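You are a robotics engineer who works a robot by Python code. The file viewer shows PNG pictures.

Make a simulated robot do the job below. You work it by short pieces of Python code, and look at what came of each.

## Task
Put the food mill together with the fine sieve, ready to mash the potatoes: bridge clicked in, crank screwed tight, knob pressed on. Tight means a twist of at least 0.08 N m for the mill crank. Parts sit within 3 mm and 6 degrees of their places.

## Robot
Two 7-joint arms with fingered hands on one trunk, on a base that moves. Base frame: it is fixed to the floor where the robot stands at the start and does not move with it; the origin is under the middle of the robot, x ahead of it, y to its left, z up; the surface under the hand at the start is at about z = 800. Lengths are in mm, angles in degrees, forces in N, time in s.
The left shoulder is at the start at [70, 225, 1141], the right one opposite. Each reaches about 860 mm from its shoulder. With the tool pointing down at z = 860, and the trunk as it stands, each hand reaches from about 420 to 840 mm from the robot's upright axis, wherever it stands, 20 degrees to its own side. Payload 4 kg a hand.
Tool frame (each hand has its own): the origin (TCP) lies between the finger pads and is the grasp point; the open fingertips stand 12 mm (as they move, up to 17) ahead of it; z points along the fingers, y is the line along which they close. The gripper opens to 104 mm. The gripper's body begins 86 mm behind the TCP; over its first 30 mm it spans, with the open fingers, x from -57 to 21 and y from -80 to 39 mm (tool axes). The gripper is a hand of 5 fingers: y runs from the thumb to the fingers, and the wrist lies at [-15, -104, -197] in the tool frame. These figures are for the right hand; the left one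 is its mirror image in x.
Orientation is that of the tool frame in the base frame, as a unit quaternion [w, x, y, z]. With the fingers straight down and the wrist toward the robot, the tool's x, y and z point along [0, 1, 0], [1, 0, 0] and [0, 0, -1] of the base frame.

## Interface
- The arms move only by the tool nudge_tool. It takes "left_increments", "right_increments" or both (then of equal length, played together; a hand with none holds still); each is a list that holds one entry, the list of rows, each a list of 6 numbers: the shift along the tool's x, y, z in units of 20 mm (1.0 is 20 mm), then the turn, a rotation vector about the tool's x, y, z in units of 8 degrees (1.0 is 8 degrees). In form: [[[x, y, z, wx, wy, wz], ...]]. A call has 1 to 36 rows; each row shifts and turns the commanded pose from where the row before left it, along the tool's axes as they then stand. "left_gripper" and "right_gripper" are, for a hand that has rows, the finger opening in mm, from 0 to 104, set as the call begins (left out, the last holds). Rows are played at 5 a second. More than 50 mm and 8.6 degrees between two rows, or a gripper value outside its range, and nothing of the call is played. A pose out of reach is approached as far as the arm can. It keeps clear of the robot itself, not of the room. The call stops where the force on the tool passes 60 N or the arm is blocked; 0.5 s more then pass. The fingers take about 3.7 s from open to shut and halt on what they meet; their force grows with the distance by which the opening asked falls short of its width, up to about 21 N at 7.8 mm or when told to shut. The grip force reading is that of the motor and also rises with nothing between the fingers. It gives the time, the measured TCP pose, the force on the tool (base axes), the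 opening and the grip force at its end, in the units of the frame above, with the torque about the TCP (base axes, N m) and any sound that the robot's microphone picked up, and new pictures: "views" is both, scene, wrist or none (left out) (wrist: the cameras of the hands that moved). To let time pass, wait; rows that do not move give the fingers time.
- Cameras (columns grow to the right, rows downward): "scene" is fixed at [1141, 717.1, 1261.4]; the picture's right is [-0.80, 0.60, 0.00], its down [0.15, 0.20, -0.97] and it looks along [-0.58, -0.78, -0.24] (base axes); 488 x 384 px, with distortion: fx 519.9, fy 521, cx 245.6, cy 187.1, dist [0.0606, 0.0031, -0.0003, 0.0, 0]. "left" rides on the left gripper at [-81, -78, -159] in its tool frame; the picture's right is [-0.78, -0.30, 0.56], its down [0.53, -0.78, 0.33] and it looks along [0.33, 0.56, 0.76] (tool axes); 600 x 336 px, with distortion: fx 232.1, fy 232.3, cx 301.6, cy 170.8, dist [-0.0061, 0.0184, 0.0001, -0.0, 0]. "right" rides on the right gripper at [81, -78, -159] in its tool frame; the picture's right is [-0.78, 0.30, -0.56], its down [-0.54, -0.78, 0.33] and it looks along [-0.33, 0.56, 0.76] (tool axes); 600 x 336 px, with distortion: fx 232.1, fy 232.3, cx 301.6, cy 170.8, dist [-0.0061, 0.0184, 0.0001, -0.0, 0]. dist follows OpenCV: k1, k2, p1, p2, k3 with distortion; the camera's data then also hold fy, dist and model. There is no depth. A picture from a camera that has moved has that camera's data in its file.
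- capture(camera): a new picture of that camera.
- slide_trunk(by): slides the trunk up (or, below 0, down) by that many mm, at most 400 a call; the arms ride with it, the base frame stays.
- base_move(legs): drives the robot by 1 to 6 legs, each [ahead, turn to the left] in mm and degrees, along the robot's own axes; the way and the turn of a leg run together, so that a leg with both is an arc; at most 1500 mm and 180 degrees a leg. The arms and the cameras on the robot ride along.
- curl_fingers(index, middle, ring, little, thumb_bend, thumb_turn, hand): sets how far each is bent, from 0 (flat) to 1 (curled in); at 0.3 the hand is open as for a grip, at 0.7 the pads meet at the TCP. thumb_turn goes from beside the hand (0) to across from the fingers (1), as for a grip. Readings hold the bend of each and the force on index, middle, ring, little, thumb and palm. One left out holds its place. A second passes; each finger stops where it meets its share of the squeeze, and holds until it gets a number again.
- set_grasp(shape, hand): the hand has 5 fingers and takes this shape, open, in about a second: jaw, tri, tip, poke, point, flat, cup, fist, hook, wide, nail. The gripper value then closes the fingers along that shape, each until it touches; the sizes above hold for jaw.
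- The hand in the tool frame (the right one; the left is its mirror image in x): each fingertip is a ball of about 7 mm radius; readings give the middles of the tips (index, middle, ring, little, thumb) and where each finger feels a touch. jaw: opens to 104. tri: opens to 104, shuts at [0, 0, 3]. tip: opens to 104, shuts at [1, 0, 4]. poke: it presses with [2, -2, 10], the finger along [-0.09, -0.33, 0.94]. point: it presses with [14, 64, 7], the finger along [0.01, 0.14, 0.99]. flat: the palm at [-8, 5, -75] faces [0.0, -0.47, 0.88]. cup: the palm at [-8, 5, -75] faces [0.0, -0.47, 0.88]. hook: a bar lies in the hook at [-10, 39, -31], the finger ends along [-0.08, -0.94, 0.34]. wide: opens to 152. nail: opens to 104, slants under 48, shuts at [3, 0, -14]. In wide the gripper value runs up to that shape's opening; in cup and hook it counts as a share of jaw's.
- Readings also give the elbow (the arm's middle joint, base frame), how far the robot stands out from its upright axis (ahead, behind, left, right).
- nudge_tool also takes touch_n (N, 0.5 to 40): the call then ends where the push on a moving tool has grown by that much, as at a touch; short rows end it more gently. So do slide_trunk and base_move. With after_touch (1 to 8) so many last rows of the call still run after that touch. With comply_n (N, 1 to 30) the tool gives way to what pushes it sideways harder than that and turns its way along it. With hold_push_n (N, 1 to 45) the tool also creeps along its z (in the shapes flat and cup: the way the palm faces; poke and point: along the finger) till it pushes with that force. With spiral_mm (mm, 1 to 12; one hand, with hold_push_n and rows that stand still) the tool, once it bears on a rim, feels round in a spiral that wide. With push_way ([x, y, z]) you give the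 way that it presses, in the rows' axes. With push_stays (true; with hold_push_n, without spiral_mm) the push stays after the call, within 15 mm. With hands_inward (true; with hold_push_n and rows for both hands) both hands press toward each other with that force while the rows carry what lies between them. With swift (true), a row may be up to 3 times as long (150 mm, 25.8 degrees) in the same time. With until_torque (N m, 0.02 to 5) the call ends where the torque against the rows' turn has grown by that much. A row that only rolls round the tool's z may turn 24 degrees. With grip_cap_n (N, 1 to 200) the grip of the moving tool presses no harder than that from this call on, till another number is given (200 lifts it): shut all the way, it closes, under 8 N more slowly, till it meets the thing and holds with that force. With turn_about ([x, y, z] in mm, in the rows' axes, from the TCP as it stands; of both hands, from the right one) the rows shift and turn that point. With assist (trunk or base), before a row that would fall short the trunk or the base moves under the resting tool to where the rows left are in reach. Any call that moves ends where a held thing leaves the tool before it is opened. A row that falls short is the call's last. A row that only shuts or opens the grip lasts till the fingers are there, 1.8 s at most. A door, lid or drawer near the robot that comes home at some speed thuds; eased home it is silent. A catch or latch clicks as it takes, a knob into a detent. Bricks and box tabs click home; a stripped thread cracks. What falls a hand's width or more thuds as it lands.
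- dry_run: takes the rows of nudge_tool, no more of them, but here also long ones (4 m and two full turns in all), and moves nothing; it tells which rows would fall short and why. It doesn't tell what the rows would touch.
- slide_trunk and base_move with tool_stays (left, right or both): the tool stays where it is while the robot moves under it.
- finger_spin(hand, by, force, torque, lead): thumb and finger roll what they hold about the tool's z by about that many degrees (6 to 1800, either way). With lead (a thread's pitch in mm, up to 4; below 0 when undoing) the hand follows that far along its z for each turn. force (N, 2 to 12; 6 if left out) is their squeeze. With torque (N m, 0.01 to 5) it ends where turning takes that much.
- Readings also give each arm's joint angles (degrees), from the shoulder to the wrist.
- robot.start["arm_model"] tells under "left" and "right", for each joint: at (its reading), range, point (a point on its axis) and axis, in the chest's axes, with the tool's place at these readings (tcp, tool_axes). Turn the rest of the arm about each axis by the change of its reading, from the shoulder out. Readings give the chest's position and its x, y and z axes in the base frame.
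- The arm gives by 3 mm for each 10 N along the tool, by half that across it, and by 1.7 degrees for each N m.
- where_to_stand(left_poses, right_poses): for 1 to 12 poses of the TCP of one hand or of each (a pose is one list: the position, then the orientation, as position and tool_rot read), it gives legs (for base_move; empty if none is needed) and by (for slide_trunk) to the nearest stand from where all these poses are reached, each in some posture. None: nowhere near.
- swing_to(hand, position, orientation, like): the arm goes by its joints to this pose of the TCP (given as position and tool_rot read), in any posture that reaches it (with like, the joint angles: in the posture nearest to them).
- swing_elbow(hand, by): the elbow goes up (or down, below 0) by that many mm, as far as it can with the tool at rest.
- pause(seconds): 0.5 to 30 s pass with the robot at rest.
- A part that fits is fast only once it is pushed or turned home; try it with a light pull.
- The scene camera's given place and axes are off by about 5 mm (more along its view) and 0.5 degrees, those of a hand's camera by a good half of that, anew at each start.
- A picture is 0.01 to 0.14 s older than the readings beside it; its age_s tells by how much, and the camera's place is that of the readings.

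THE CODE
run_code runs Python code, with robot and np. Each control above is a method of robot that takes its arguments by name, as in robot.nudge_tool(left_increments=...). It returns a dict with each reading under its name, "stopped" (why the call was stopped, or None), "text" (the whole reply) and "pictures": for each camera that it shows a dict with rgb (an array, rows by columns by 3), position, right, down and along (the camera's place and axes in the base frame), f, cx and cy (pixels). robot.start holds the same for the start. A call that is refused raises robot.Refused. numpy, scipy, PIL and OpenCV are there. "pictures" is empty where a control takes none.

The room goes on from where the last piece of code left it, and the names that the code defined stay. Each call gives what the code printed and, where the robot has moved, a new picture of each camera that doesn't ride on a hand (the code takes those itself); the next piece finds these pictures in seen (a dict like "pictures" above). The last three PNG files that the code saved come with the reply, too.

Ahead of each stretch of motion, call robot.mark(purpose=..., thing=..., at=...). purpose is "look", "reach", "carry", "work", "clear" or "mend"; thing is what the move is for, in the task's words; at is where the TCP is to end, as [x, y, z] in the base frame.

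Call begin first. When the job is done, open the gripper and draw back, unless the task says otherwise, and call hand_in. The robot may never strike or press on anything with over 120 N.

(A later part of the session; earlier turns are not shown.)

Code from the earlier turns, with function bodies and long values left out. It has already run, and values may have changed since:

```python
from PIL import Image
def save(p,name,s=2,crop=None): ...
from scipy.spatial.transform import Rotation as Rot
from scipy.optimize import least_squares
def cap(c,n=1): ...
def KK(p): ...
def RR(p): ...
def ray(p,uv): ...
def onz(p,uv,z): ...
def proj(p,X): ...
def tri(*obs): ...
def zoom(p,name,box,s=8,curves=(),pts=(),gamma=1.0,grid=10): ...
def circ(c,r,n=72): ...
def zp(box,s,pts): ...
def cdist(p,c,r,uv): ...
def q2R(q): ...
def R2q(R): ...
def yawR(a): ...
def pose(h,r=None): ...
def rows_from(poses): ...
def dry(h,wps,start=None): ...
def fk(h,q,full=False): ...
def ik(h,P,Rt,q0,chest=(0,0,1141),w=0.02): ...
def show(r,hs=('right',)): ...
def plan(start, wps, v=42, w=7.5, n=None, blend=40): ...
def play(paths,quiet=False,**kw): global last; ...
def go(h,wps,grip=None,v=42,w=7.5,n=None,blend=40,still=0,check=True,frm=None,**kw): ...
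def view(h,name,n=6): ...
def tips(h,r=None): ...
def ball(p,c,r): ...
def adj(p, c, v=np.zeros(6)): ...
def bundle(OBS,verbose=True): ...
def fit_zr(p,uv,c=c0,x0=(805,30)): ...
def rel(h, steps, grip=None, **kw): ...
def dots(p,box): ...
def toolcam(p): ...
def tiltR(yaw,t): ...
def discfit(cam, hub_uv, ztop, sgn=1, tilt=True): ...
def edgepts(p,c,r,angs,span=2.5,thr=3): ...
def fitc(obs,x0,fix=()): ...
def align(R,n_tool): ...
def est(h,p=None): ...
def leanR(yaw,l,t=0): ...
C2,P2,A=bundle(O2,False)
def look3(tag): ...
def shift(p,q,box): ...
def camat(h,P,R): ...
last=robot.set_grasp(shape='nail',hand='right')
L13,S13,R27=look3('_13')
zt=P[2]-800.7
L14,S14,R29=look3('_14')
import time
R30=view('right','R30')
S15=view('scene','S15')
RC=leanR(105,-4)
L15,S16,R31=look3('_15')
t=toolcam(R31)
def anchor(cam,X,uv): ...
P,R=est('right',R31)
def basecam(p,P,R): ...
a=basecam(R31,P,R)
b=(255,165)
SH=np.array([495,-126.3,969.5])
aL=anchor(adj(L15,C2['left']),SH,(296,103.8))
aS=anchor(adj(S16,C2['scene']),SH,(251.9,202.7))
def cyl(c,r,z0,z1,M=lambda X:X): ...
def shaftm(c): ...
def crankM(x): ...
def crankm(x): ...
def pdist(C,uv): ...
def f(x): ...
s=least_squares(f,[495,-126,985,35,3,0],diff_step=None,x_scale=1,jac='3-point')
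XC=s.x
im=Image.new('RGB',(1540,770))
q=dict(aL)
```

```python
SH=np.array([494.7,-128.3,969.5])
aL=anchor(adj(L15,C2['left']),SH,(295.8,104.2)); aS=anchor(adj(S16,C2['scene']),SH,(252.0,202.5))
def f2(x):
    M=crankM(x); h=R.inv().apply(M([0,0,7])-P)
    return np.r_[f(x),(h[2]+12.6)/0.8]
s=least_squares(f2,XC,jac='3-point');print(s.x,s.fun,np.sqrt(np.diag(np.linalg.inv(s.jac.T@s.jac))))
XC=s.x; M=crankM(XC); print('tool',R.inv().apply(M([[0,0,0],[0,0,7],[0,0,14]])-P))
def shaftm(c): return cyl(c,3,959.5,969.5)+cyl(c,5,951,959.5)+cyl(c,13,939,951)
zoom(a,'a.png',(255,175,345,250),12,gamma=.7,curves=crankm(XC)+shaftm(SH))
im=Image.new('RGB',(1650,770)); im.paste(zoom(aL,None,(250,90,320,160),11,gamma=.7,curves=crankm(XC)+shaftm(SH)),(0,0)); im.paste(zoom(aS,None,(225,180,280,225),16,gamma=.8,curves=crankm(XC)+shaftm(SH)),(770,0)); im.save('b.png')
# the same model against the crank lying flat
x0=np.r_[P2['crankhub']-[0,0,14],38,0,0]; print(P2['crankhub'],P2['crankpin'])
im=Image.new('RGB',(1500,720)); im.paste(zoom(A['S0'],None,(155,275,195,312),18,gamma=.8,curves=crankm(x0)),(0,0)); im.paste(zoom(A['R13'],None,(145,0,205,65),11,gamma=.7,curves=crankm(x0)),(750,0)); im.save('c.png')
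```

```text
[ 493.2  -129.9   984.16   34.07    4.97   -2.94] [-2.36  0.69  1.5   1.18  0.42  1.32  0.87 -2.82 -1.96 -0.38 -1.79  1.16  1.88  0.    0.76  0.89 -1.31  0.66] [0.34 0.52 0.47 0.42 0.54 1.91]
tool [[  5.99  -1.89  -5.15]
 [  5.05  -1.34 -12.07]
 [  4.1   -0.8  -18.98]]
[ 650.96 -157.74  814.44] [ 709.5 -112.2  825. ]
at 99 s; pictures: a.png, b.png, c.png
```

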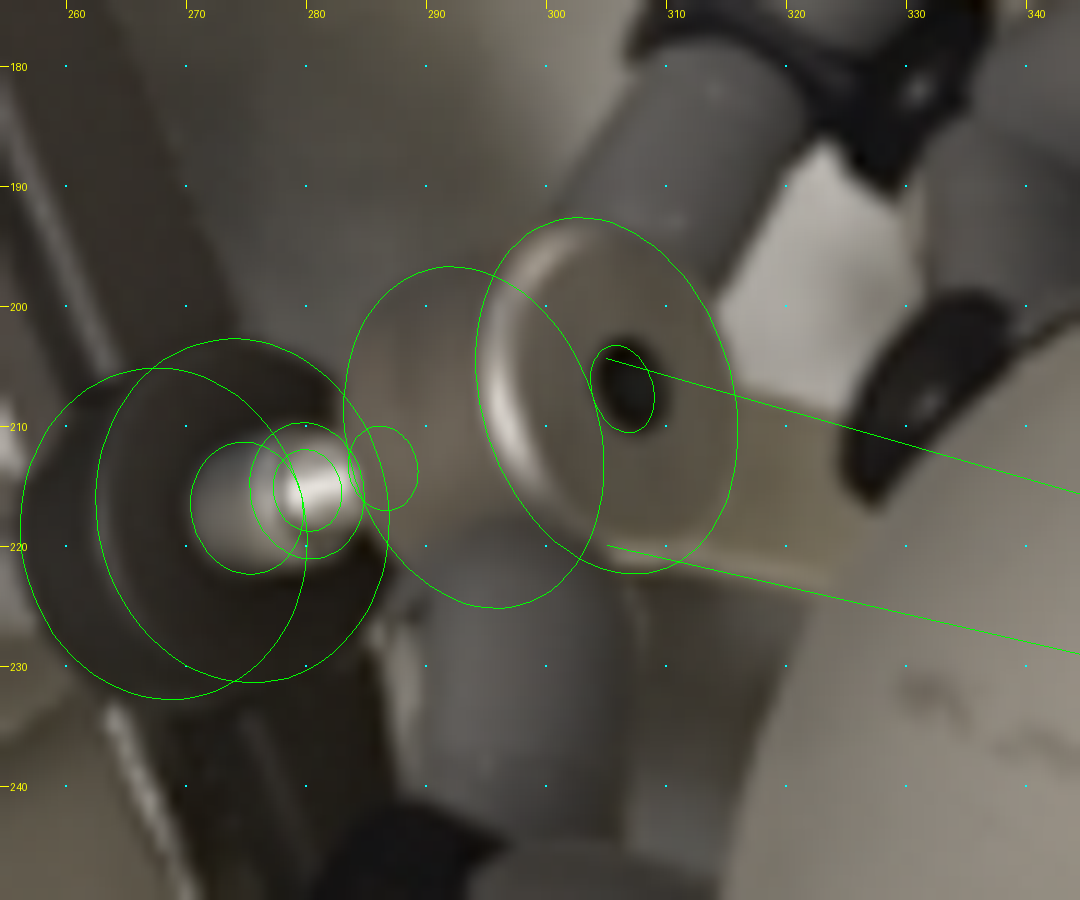

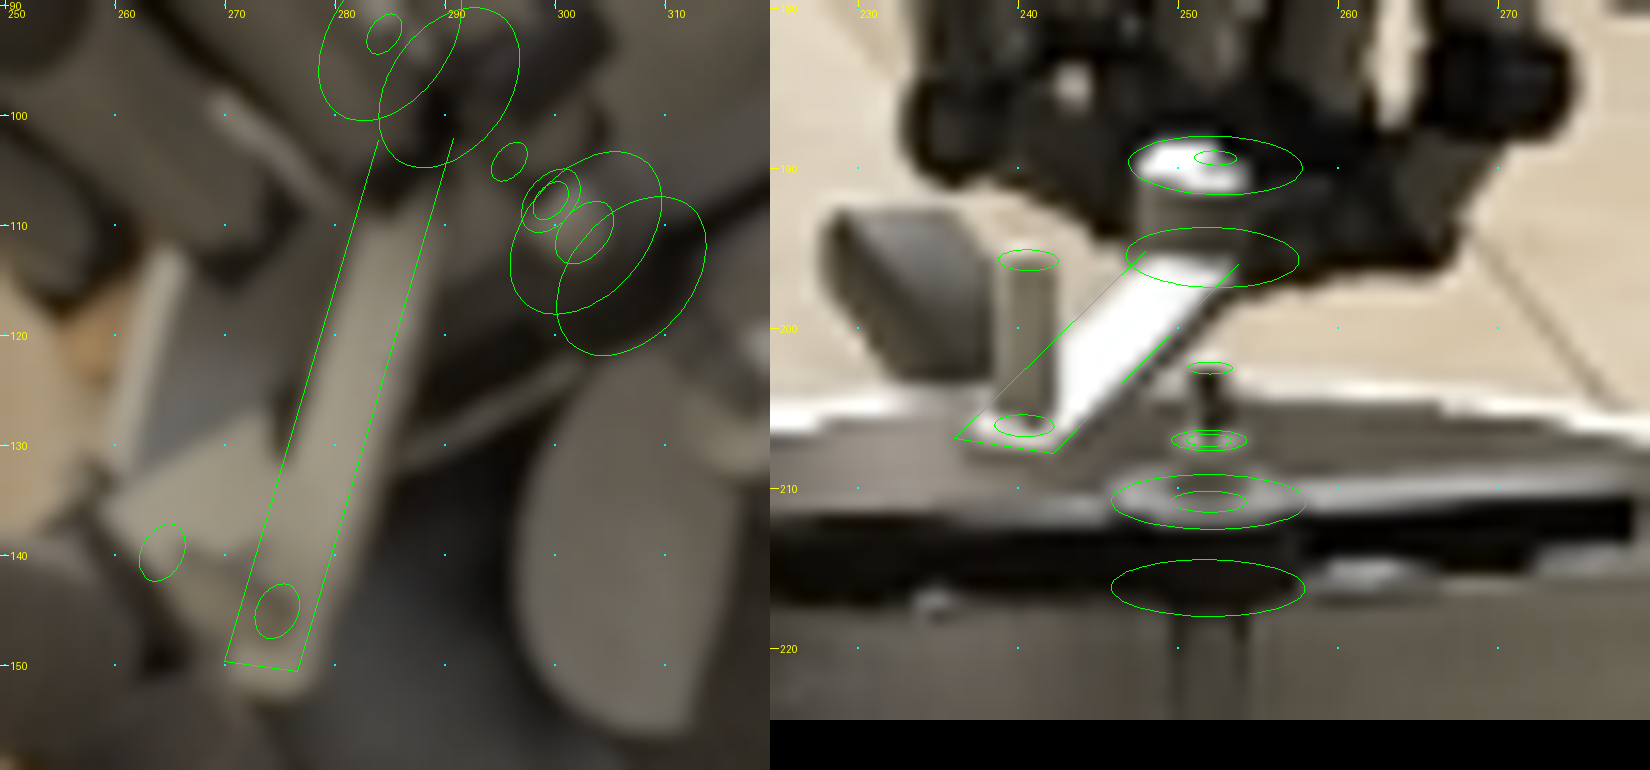

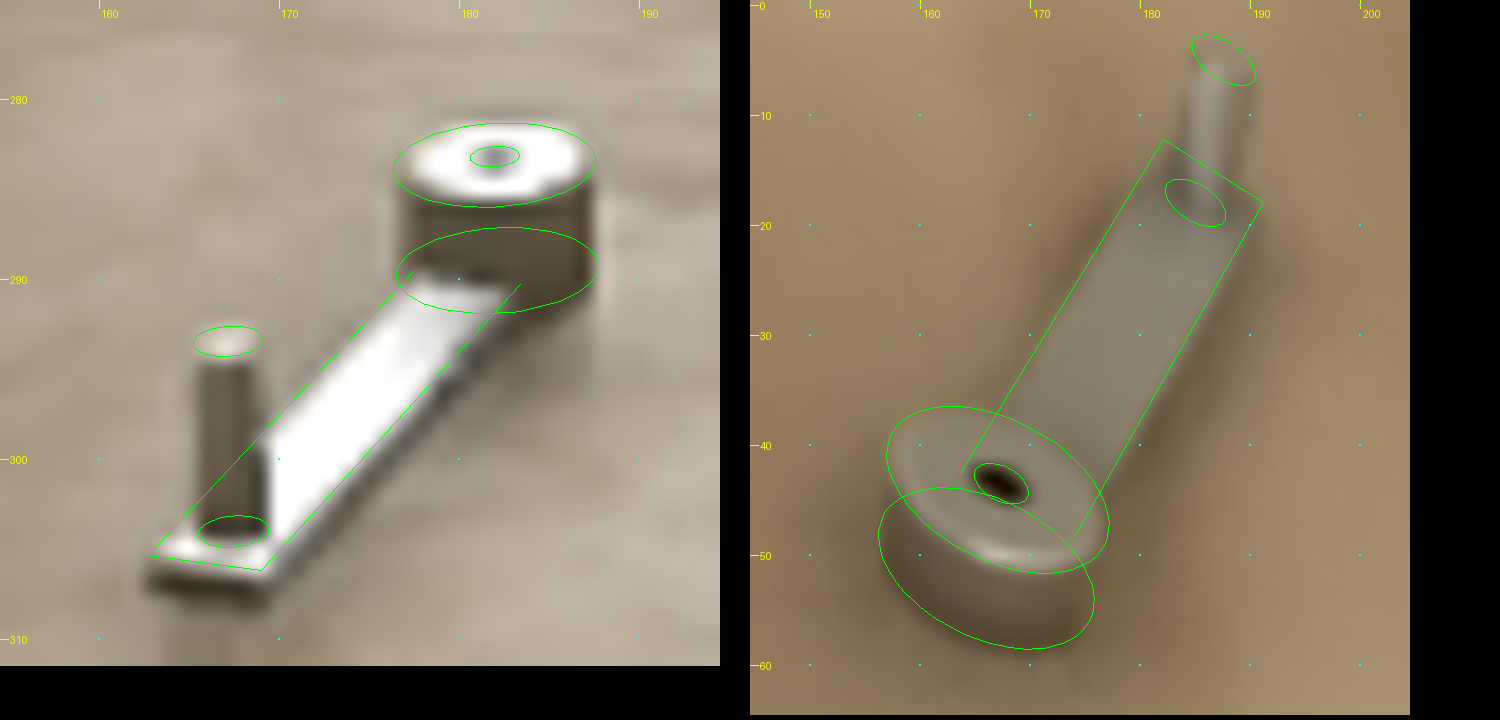

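```python
HH=15.0
def crankm(x):
    M=crankM(x); return cyl((0,0),11.3,0,HH-1,M)+[M(circ((0,0,HH),2.8))]+cyl((74.5,0),3.7,4,25.5,M)+[M([(9,6.5,4),(82,6.5,4),(82,-6.5,4),(9,-6.5,4)])]
def fitcrank(a,aL,aS,P,R,hole,bot,Lpts,Spts,x0,zprior=-12.6):
    def f(x):
        M=crankM(x); o=[(proj(a,M([0,0,HH]))[0]-hole)/.3,pdist(proj(a,M(circ((0,0,0),11.3,360))),bot)/.6]
        for X,uv,sd in Lpts: o.append((proj(aL,M(X))[0]-uv)/sd)
        for X,uv,sd in Spts: o.append((proj(aS,M(X))[0]-uv)/sd)
        if zprior is not None: o.append([(R.inv().apply(M([0,0,7])-P)[2]-zprior)/.8])
        return np.concatenate(o)
    s=least_squares(f,x0,jac='3-point');print(s.x,s.fun,np.sqrt(np.diag(np.linalg.inv(s.jac.T@s.jac)))); return s.x
PTOP=(74.5,0,25.5);PBAS=(74.5,0,4)
XC=fitcrank(a,aL,aS,P,R,(307.1,206.7),zp(b,11,[(307,490),(320,420),(355,375),(335,590)]),[(PTOP,(266.5,141.3),.9),(PBAS,(275,146.5),.9)],[(PTOP,(240.3,195.2),.3),(PBAS,(240.4,205.8),.3),((0,0,HH),(252,189.9),.5)],XC)
M=crankM(XC); hb_t=R.inv().apply(M([0,0,0])-P); ax_t=R.inv().apply(M([0,0,0])-M([0,0,1])); print(hb_t,ax_t)
Rg=align(R,ax_t); Pg=SH+[0,0,3.5]-Rg.apply(hb_t); print(Pg)
r=go('right',[(Pg,Rg)],frm=(P,R),n=4)
L16,S17,R32=look3('_16'); P,R=est('right',R32); print(P); a=basecam(R32,P,R)
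aL=dict(aL);aL['rgb']=L16['rgb']; aS=dict(aS); aS['rgb']=S17['rgb']
zoom(a,'a.png',(255,175,345,250),12,gamma=.7,curves=shaftm(SH))
im=Image.new('RGB',(1650,770)); im.paste(zoom(aL,None,(250,90,320,160),11,gamma=.7),(0,0)); im.paste(zoom(aS,None,(225,180,280,225),16,gamma=.8),(770,0)); im.save('b.png')
```

```text
[ 493.06 -129.68  983.6    34.04    4.89   -1.91] [-0.86  0.21  0.96  0.75  0.22  0.89 -2.68 -1.76 -0.54 -1.68  0.8   1.74  0.26  0.19  0.73 -1.45  1.35] [0.38 0.61 0.51 0.37 0.56 1.89]
[ 6.11 -1.63 -4.61] [ 0.14 -0.06  0.99]
[ 500.67 -124.76  969.4 ]
t 100.2 stopped: None
  right pos [ 499.6 -123.9  967.8] yaw/pitch/roll [105.21  -3.32  -8.08] F [0.4, -0.7, -1.4] T [0.0, -0.01, -0.03] w 14.5 gf 18.5 [15.9, 0.0, 0.0, 0.0, 15.6, 0.0]
   tips [[3.3, 14.6, -12.9], [-9.0, -2.0, -58.9], [-24.6, -3.9, -66.2], [-36.8, -5.3, -71.2], [3.8, -17.6, -14.8]] q [38.0, 38.4, -32.0, 111.8, 88.0, -89.6, -55.4]
    right_touch : [[3.6, 9.9, -10.2], None, None, None, [4.9, -11.1, -12.2]]
    right joints allow a turn about the tool's z of : [120.0, -150.0]
[ 500.8  -123.99  968.26]
at 100 s; pictures: scene, a.png, b.png
```

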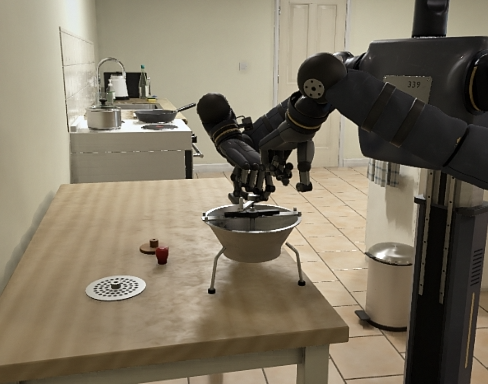

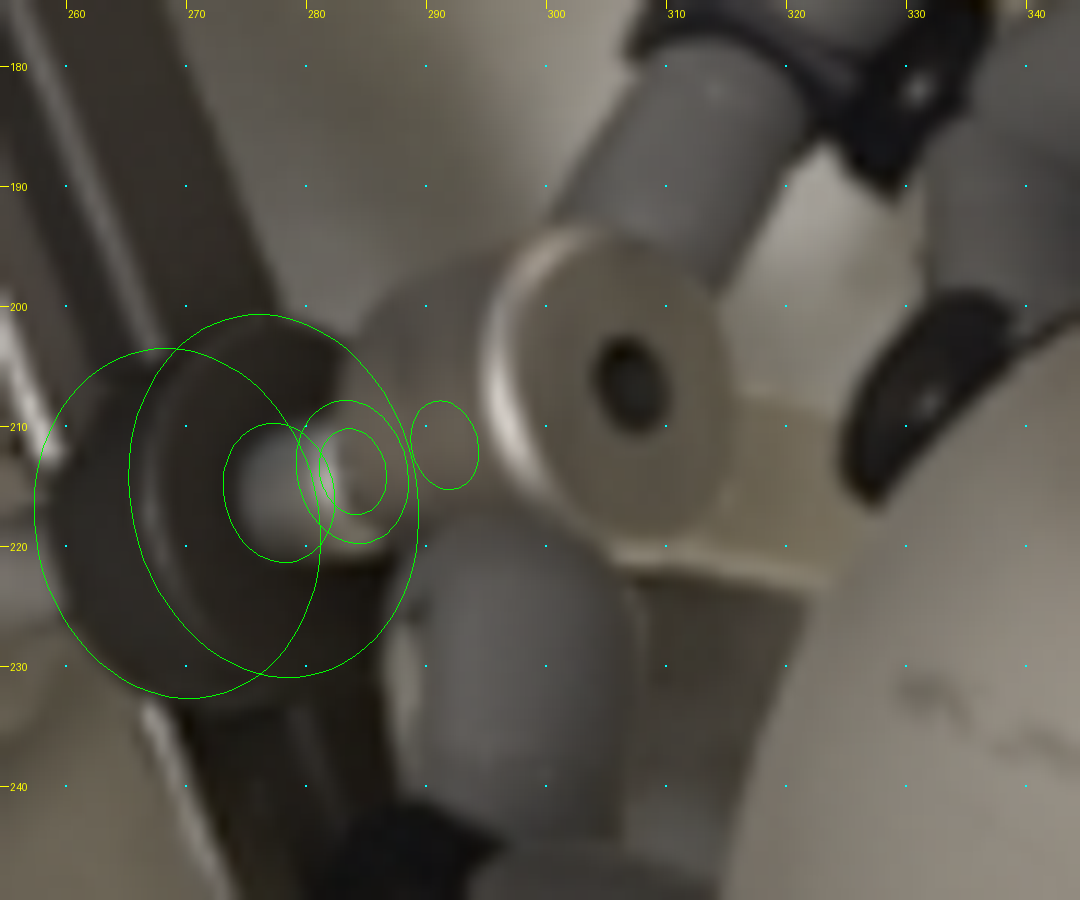

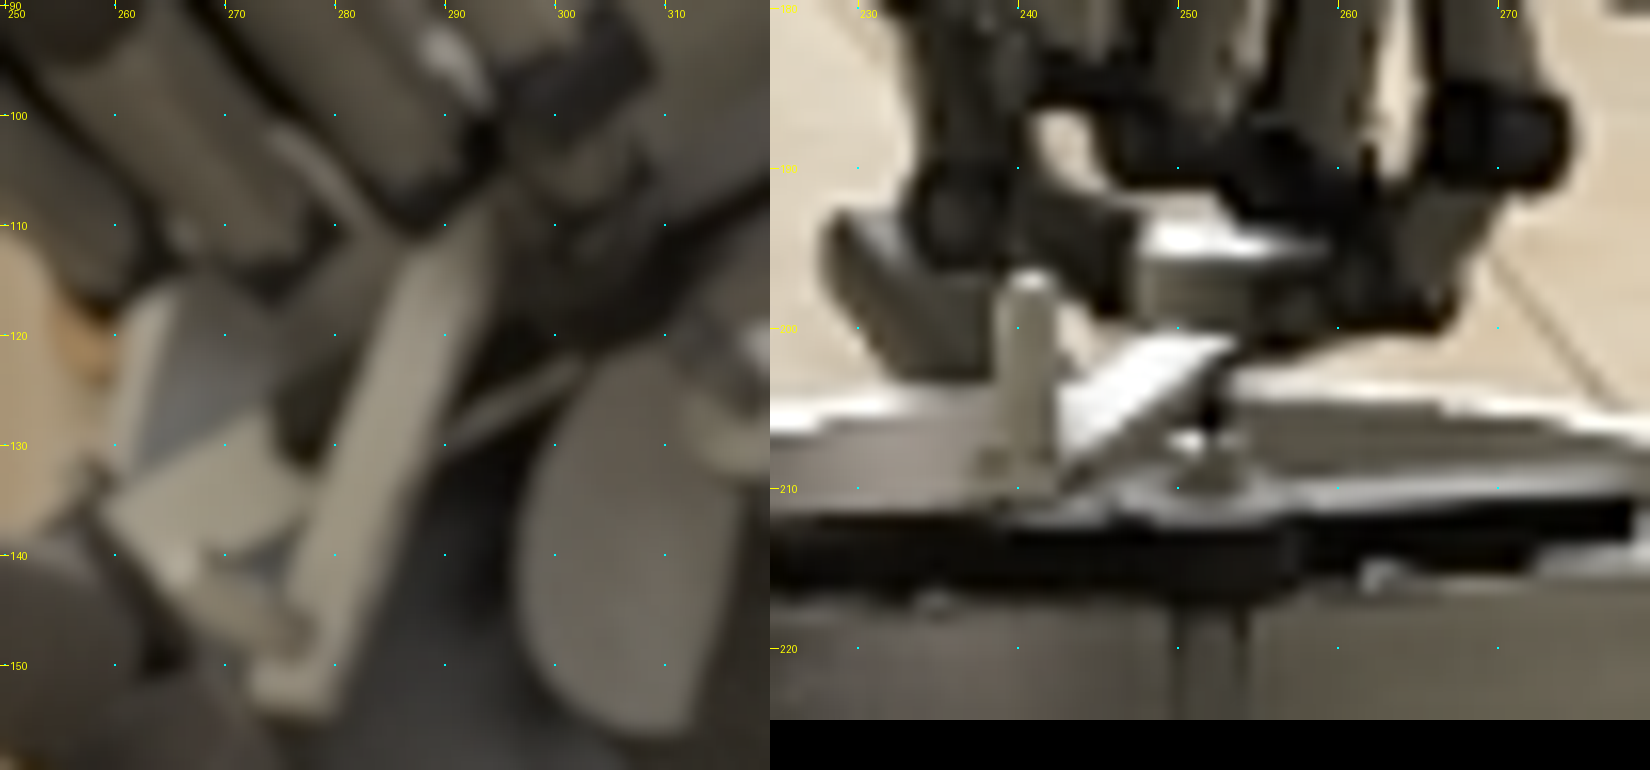

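```python
b=(255,175)
c1=fitc([(a,zp(b,12,[(141,500),(160,410),(205,345),(260,322),(310,338),(165,600)]))],[495,-128,951,13],fix=(2,3)); c2=fitc([(a,zp(b,12,[(238,495),(248,452),(255,540),(290,562),(290,425)]))],[495,-128,951,5],fix=(2,3)); print(c1,c2)
a2=dict(a); a2['position']=a['position']+np.r_[SH[:2]-(c1[0][:2]+c2[0][:2])/2,0]; P_=P+a2['position']-a['position']
XC=fitcrank(a2,aL,aS,P_,R,(307.1,206.6),zp(b,12,[(334,420),(345,350),(385,295),(355,510)]),[(PTOP,(265.3,141.2),.7),(PBAS,(276,147),.9)],[(PTOP,(240.7,197.1),.3),(PBAS,(240.4,208),.5),((0,0,HH),(252.2,194.2),.5)],XC,zprior=-12)
zoom(a2,'a.png',(255,175,345,250),12,gamma=.7,curves=crankm(XC)+shaftm(SH))
im=Image.new('RGB',(1650,770)); im.paste(zoom(aL,None,(250,90,320,160),11,gamma=.7,curves=crankm(XC)+shaftm(SH)),(0,0)); im.paste(zoom(aS,None,(225,180,280,225),16,gamma=.8,curves=crankm(XC)+shaftm(SH)),(770,0)); im.save('b.png')
```

```text
(array([ 495.96, -128.4 ,  951.  ,   13.  ]), 6, 0.2) (array([ 495.72, -127.47,  951.  ,    5.  ]), 5, 0.05)
[ 493.65 -128.36  972.38   33.62   -0.93   -0.82] [-1.    0.37  1.03  0.77  0.09  1.17  1.04 -1.59 -0.02 -0.3  -0.35  0.71 -0.09 -0.48  0.76  0.14 -0.12] [0.4  0.69 0.47 0.46 0.56 2.23]
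at 100 s; pictures: a.png, b.png
```

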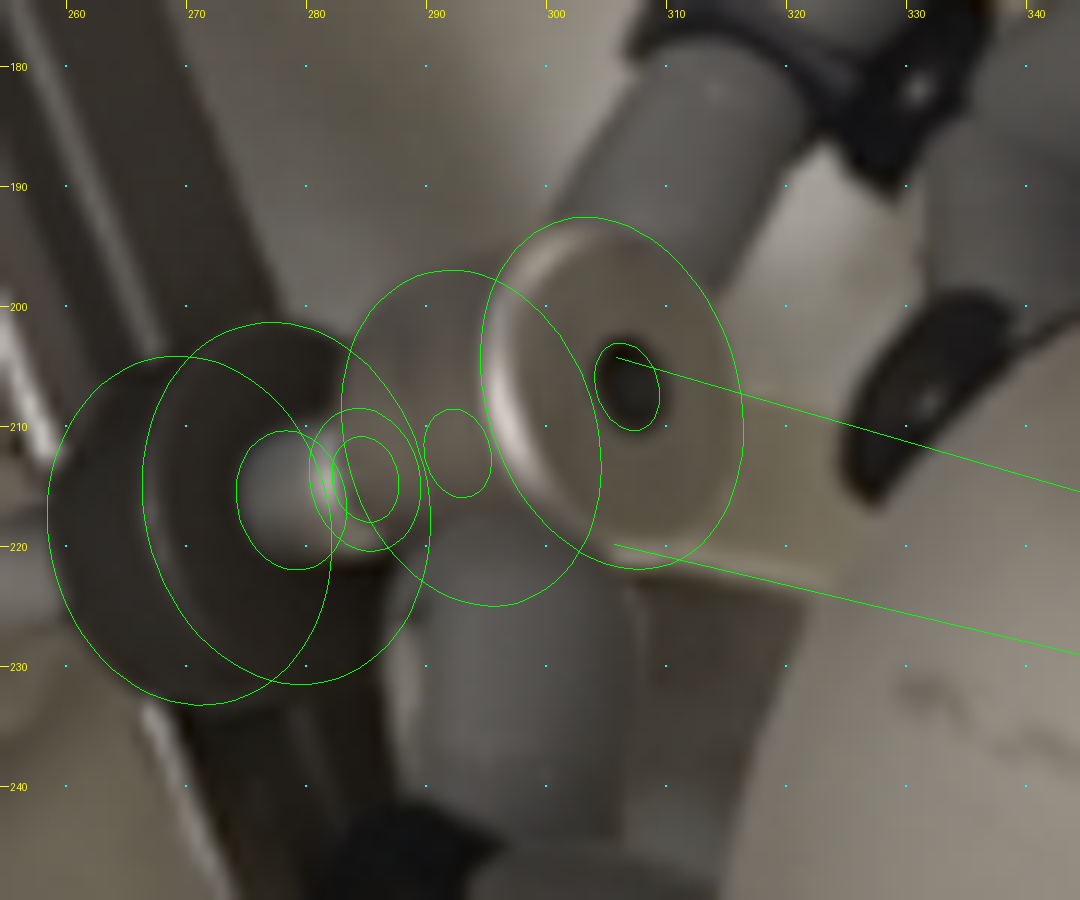

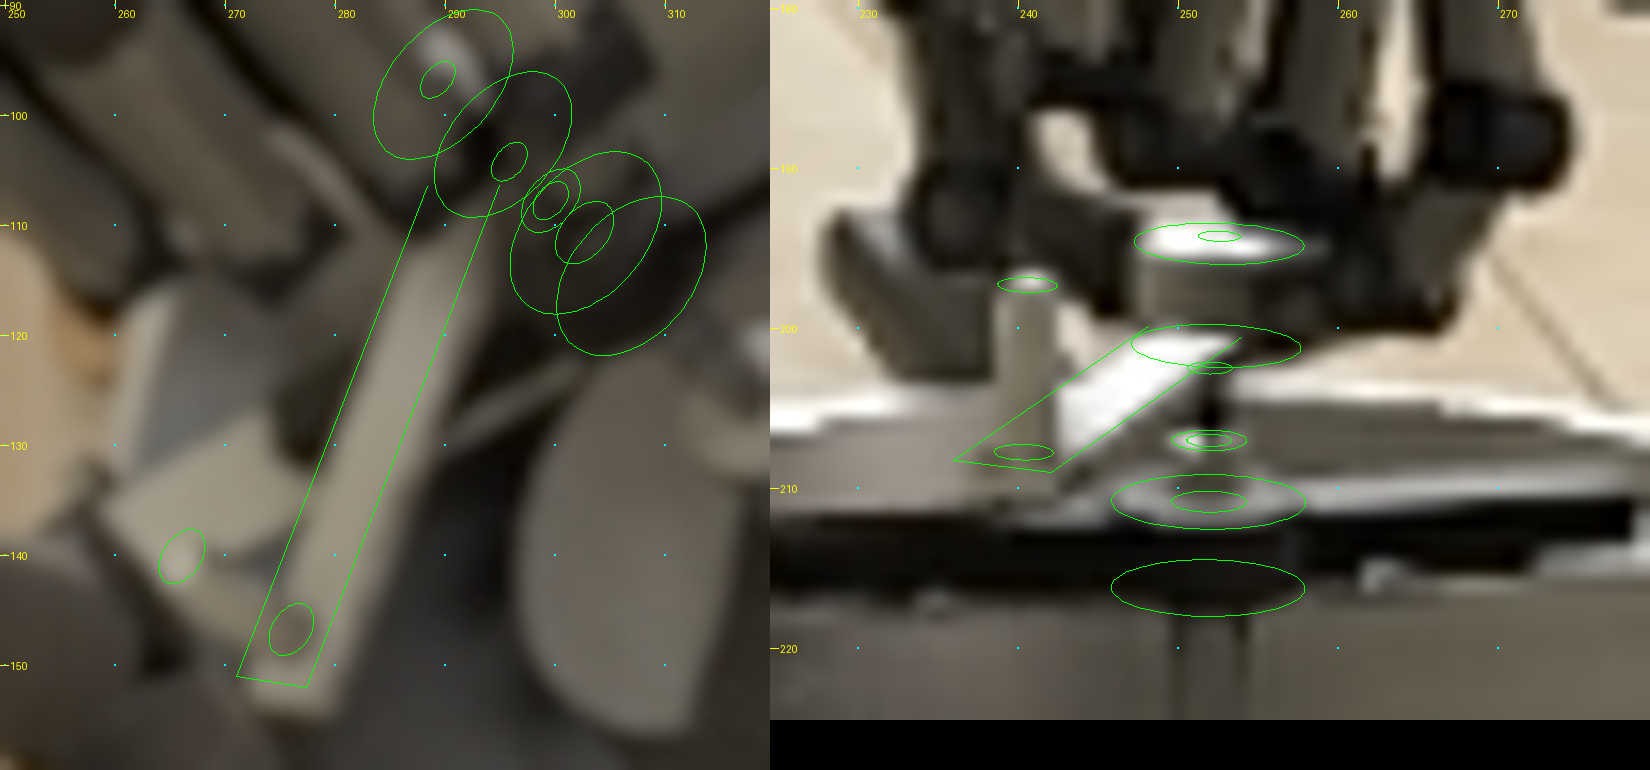

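```python
M=crankM(XC); hb_t=R.inv().apply(M([0,0,0])-P_); ax_t=R.inv().apply([0,0,-1.])
r=rel('right',[(0.9,0.1,-1.0)]+[(0,0,-1.2)]*11,touch_n=2.5)
def crankviews(tag,curves=()):
    global P,R,a,aL,aS
    l,s_,r_=look3(tag); P,R=est('right',r_); a=basecam(r_,P,R); print('tcp',P,'hub bottom',P+R.apply(hb_t))
    aL=dict(aL);aL['rgb']=l['rgb']; aS=dict(aS); aS['rgb']=s_['rgb']
    zoom(a,'a.png',(200,150,380,300),6,gamma=.7,curves=curves)
    im=Image.new('RGB',(1650,770)); im.paste(zoom(aL,None,(240,55,350,165),7,gamma=.7,curves=curves),(0,0)); im.paste(zoom(aS,None,(208,165,296,235),10,gamma=.8,curves=curves),(770,0)); im.save('b.png')
    return l,s_,r_
V17=crankviews('_17')
```

```text
t 102.4 stopped: stopped in row 9 (right hand): the force on the tool changed by as much as was asked; the commanded pose now lies on the row's line, as far along as the tool got
  right pos [ 502.7 -124.7  962.5] yaw/pitch/roll [105.2   -3.21  -8.06] F [-0.5, 0.8, 0.7] T [-0.04, 0.01, 0.0] w 14.5 gf 18.3 [17.0, 0.0, 0.0, 0.0, 16.8, 0.0]
   tips [[3.3, 14.6, -12.9], [-9.0, -2.0, -58.9], [-24.6, -3.9, -66.2], [-36.8, -5.3, -71.2], [3.0, -16.1, -15.6]] q [37.5, 38.4, -32.3, 111.3, 87.5, -89.2, -56.2]
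    right_touch : [[2.0, 10.3, -10.3], None, None, None, [3.7, -11.5, -11.7]]
    right joints allow a turn about the tool's z of : [130.0, -150.0]
    stopped in row 9 (right hand) : the force on the tool changed by as much as was asked; the commanded pose now lies on the row's line, as far along as the tool got
tcp [ 502.17 -125.19  962.87] hub bottom [ 496.16 -129.18  966.99]
at 102 s; pictures: scene, a.png, b.png
```

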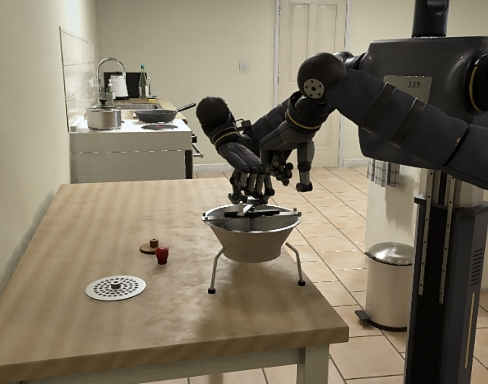

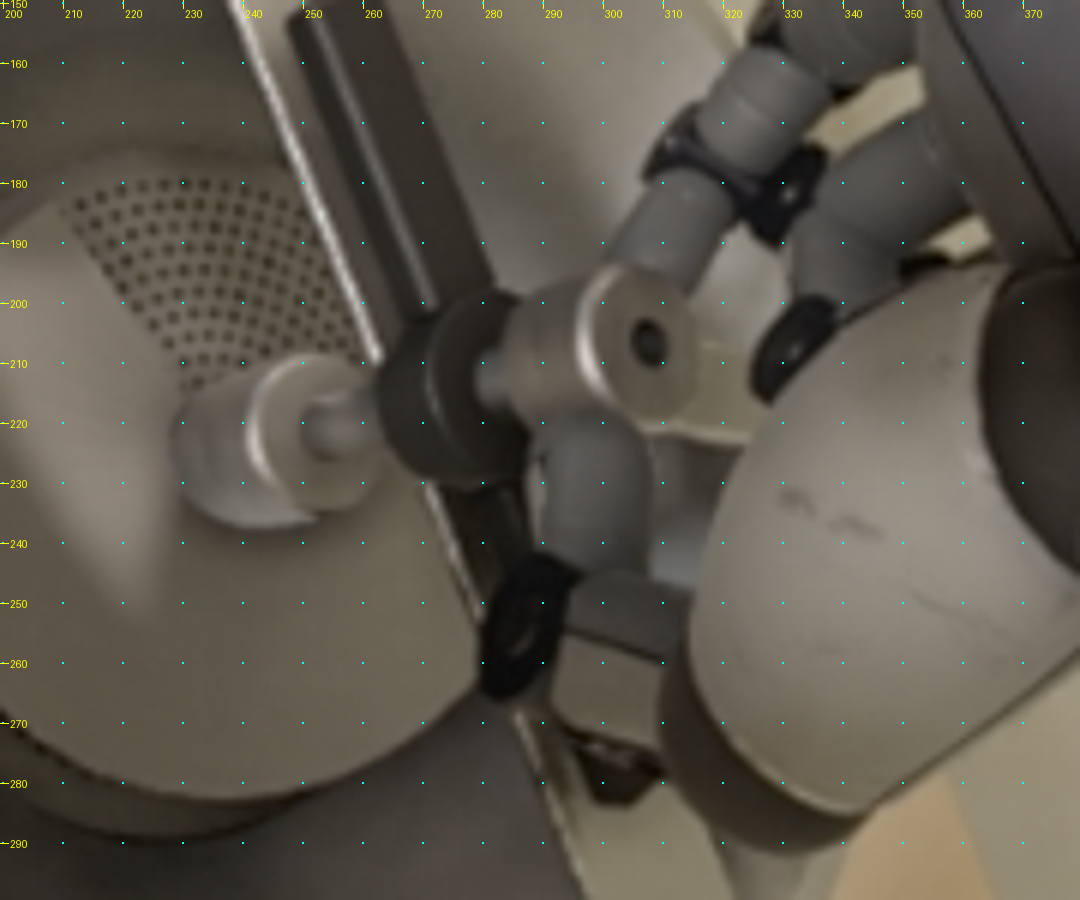

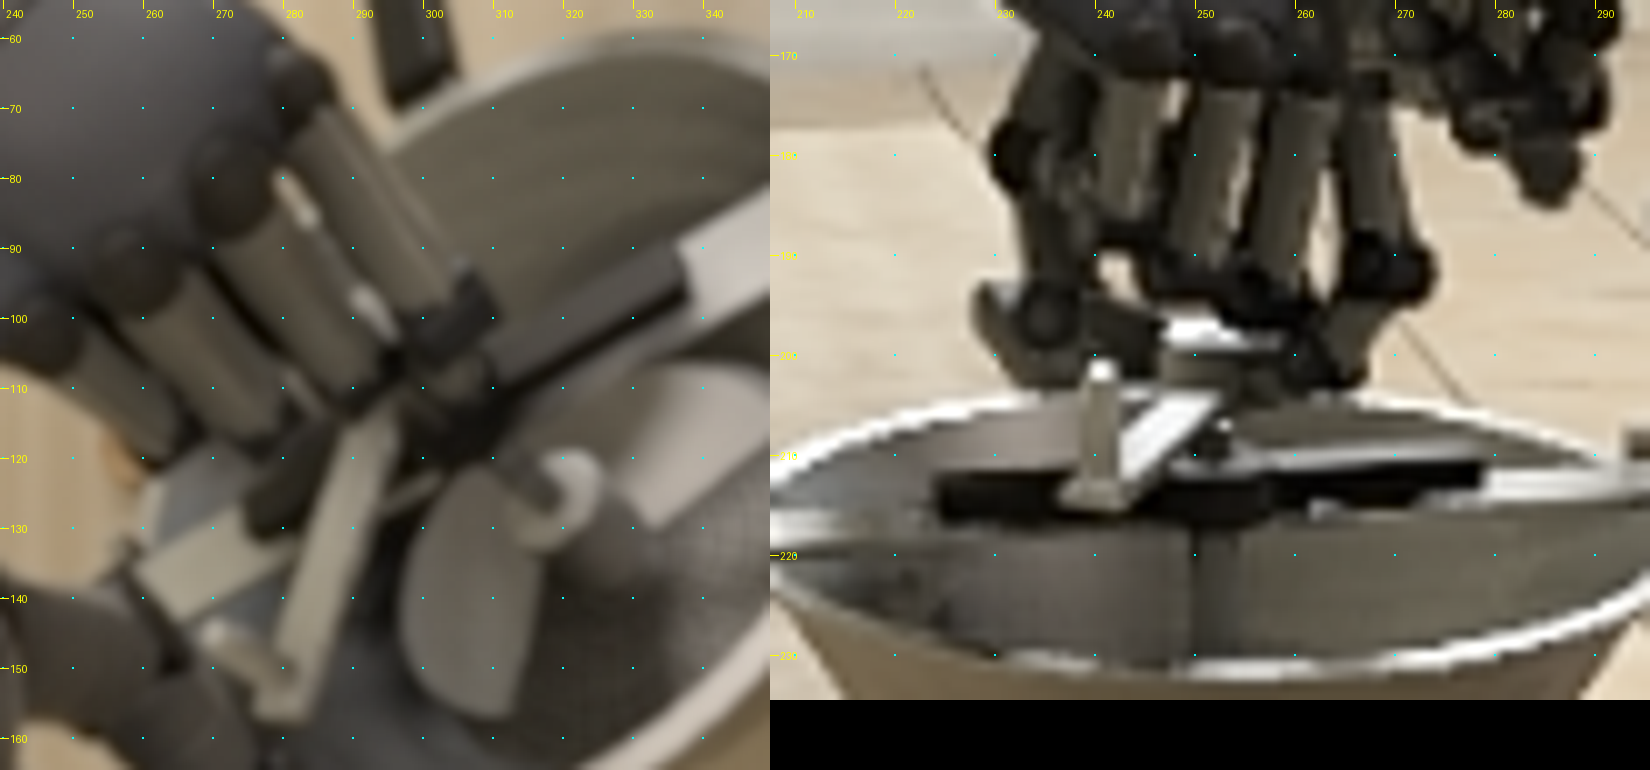

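```python
def turn(h,deg,n,pt,dz=0,dxy=(0,0),still=0,ease=True,**kw):
    # turn about the vertical through the tool point pt; deg<0 is clockwise from above
    p,R=pose(h); c=p+R.apply(pt)
    sp=np.minimum(1,np.minimum(np.arange(1,n+1),np.arange(n,0,-1))/2.) if ease else np.ones(n); fr=np.r_[0,np.cumsum(sp)]/sp.sum(); ps=[]
    for u in fr:
        Ri=Rot.from_euler('z',deg*u,degrees=True)*R; ps.append((c+u*np.array([dxy[0],dxy[1],dz])-Ri.apply(pt),Ri))
    ps+=[ps[-1]]*still
    d=robot.dry_run(**{h+'_increments':[rows_from(ps)]})
    if 'every row is in reach' not in d['text']: print(d['text']); raise RuntimeError('reach')
    return play({h:ps},**kw)
robot.mark(purpose='work',thing='crank',at=[500,-134,961])
r=turn('right',-65,10,hb_t,hold_push_n=3,push_way=[float(v) for v in ax_t],until_torque=0.15)
V18=crankviews('_18')
```

```text
t 104.8 stopped: None
  right pos [ 498.8 -130.5  962.3] yaw/pitch/roll [40.03 -3.49 -7.49] F [-3.9, 0.9, 1.9] T [-0.06, 0.03, 0.03] w 14.1 gf 18.2 [37.2, 0.1, 0.0, 0.0, 21.3, 0.0]
   tips [[3.3, 14.6, -12.9], [-9.0, -2.0, -58.9], [-24.6, -3.9, -66.2], [-36.8, -5.3, -71.2], [1.1, -16.3, -14.1]] q [25.4, 37.7, -31.1, 134.9, 38.1, -87.4, 12.9]
    right_touch : [[2.3, 10.3, -8.4], None, None, None, [2.0, -11.0, -10.5]]
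    right joints allow a turn about the tool's z of : [50.0, -220.0]
tcp [ 498.53 -130.91  962.52] hub bottom [ 492.39 -127.18  966.7 ]
at 105 s; pictures: scene, a.png, b.png
```

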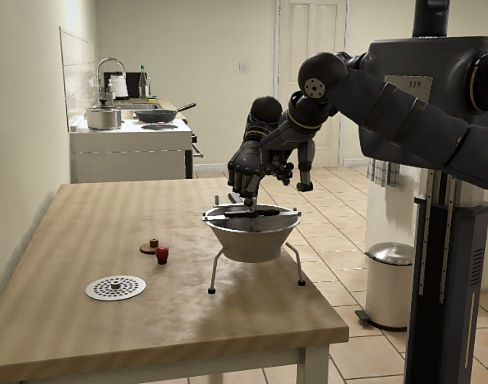

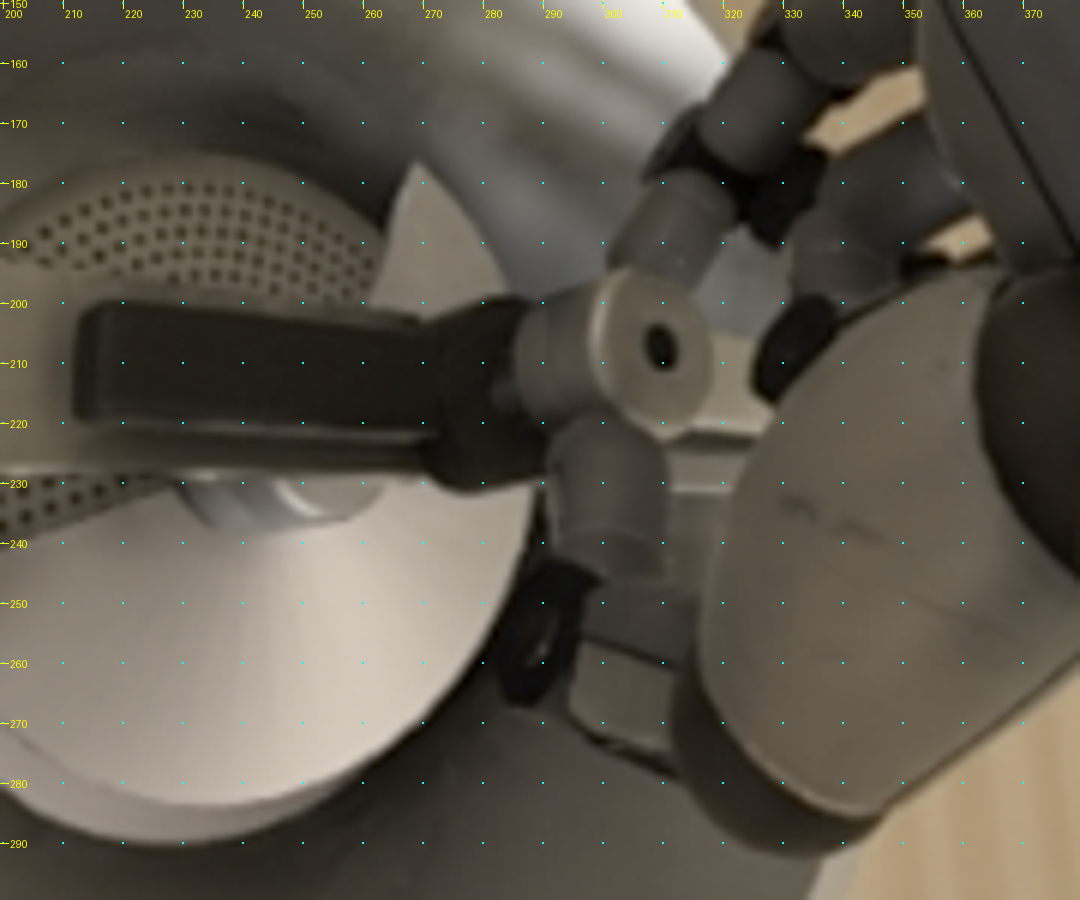

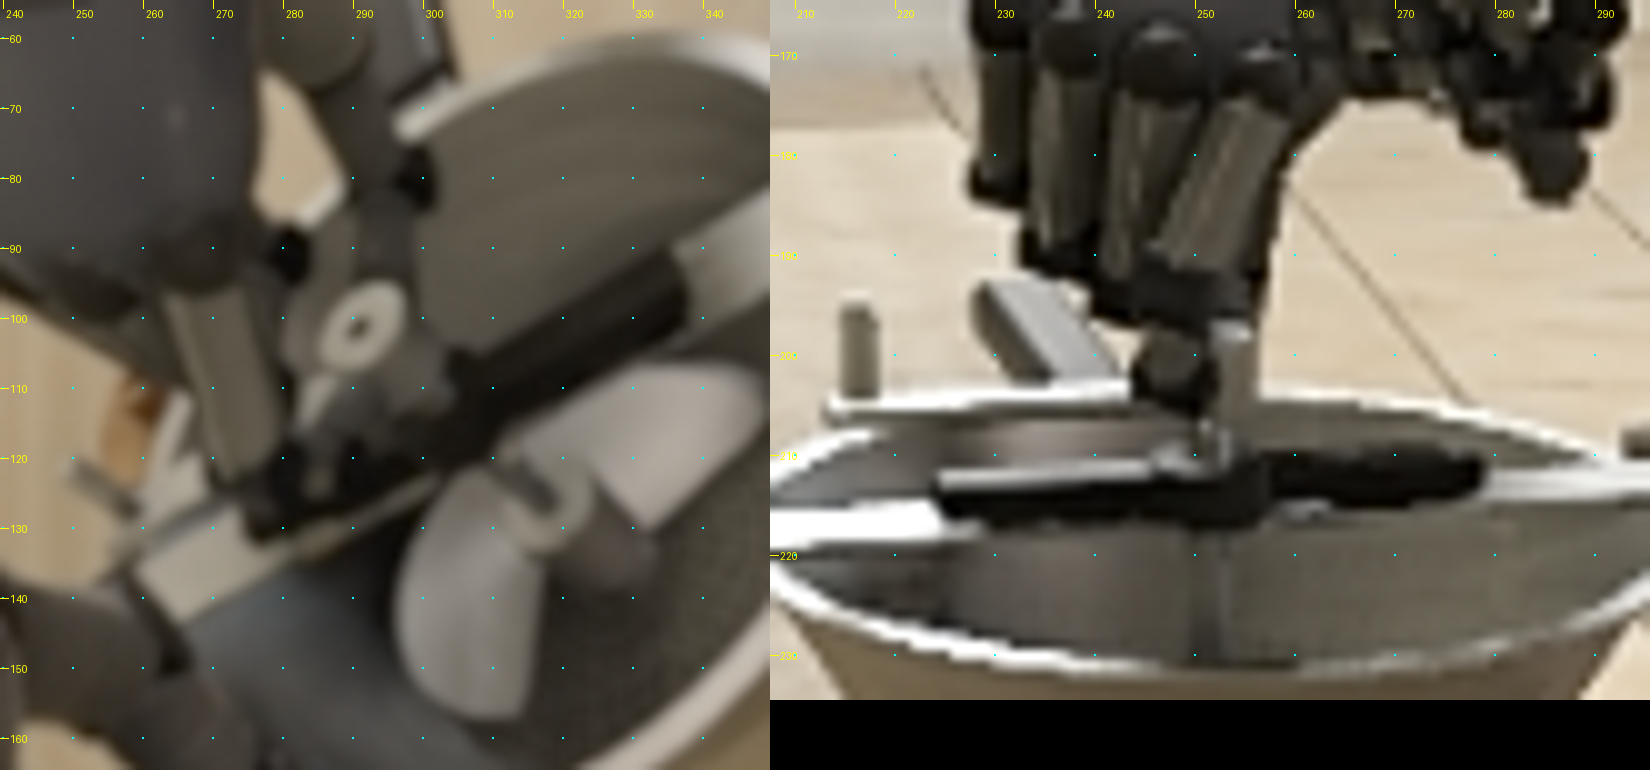

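```python
hb_t=np.array([4.0,-1.7,-4.8])
r=turn('right',-45,7,hb_t,dxy=(-1.0,0.2),still=3,hold_push_n=3,push_way=[float(v) for v in ax_t],until_torque=0.15)
V19=crankviews('_19'); print(last['right_elbow'])
```

```text
t 107.1 stopped: None
  right pos [ 495.6 -131.7  961.7] yaw/pitch/roll [-4.72 -3.64 -7.56] F [-2.9, 2.9, 2.9] T [0.0, 0.13, 0.05] w 15.0 gf 18.0 [36.4, 0.0, 0.0, 0.0, 21.5, 0.1]
   tips [[3.1, 13.9, -13.7], [-9.0, -2.0, -58.9], [-24.6, -3.9, -66.2], [-36.8, -5.3, -71.2], [1.2, -17.5, -14.5]] q [29.6, 24.1, -44.8, 134.6, 3.2, -116.7, 48.8]
    left_mean force : [-0.04, -0.06, 0.13]
    right_mean force : [-3.53, 1.93, 2.6]
    right_touch : [[3.1, 10.7, -9.4], None, None, None, [1.7, -10.9, -9.8]]
    right joints allow a turn about the tool's z of : [0.0, -230.0]
tcp [ 495.98 -132.93  961.4 ] hub bottom [ 494.4  -128.18  965.52]
[296.3, -347.6, 969.5]
at 107 s; pictures: scene, a.png, b.png
```

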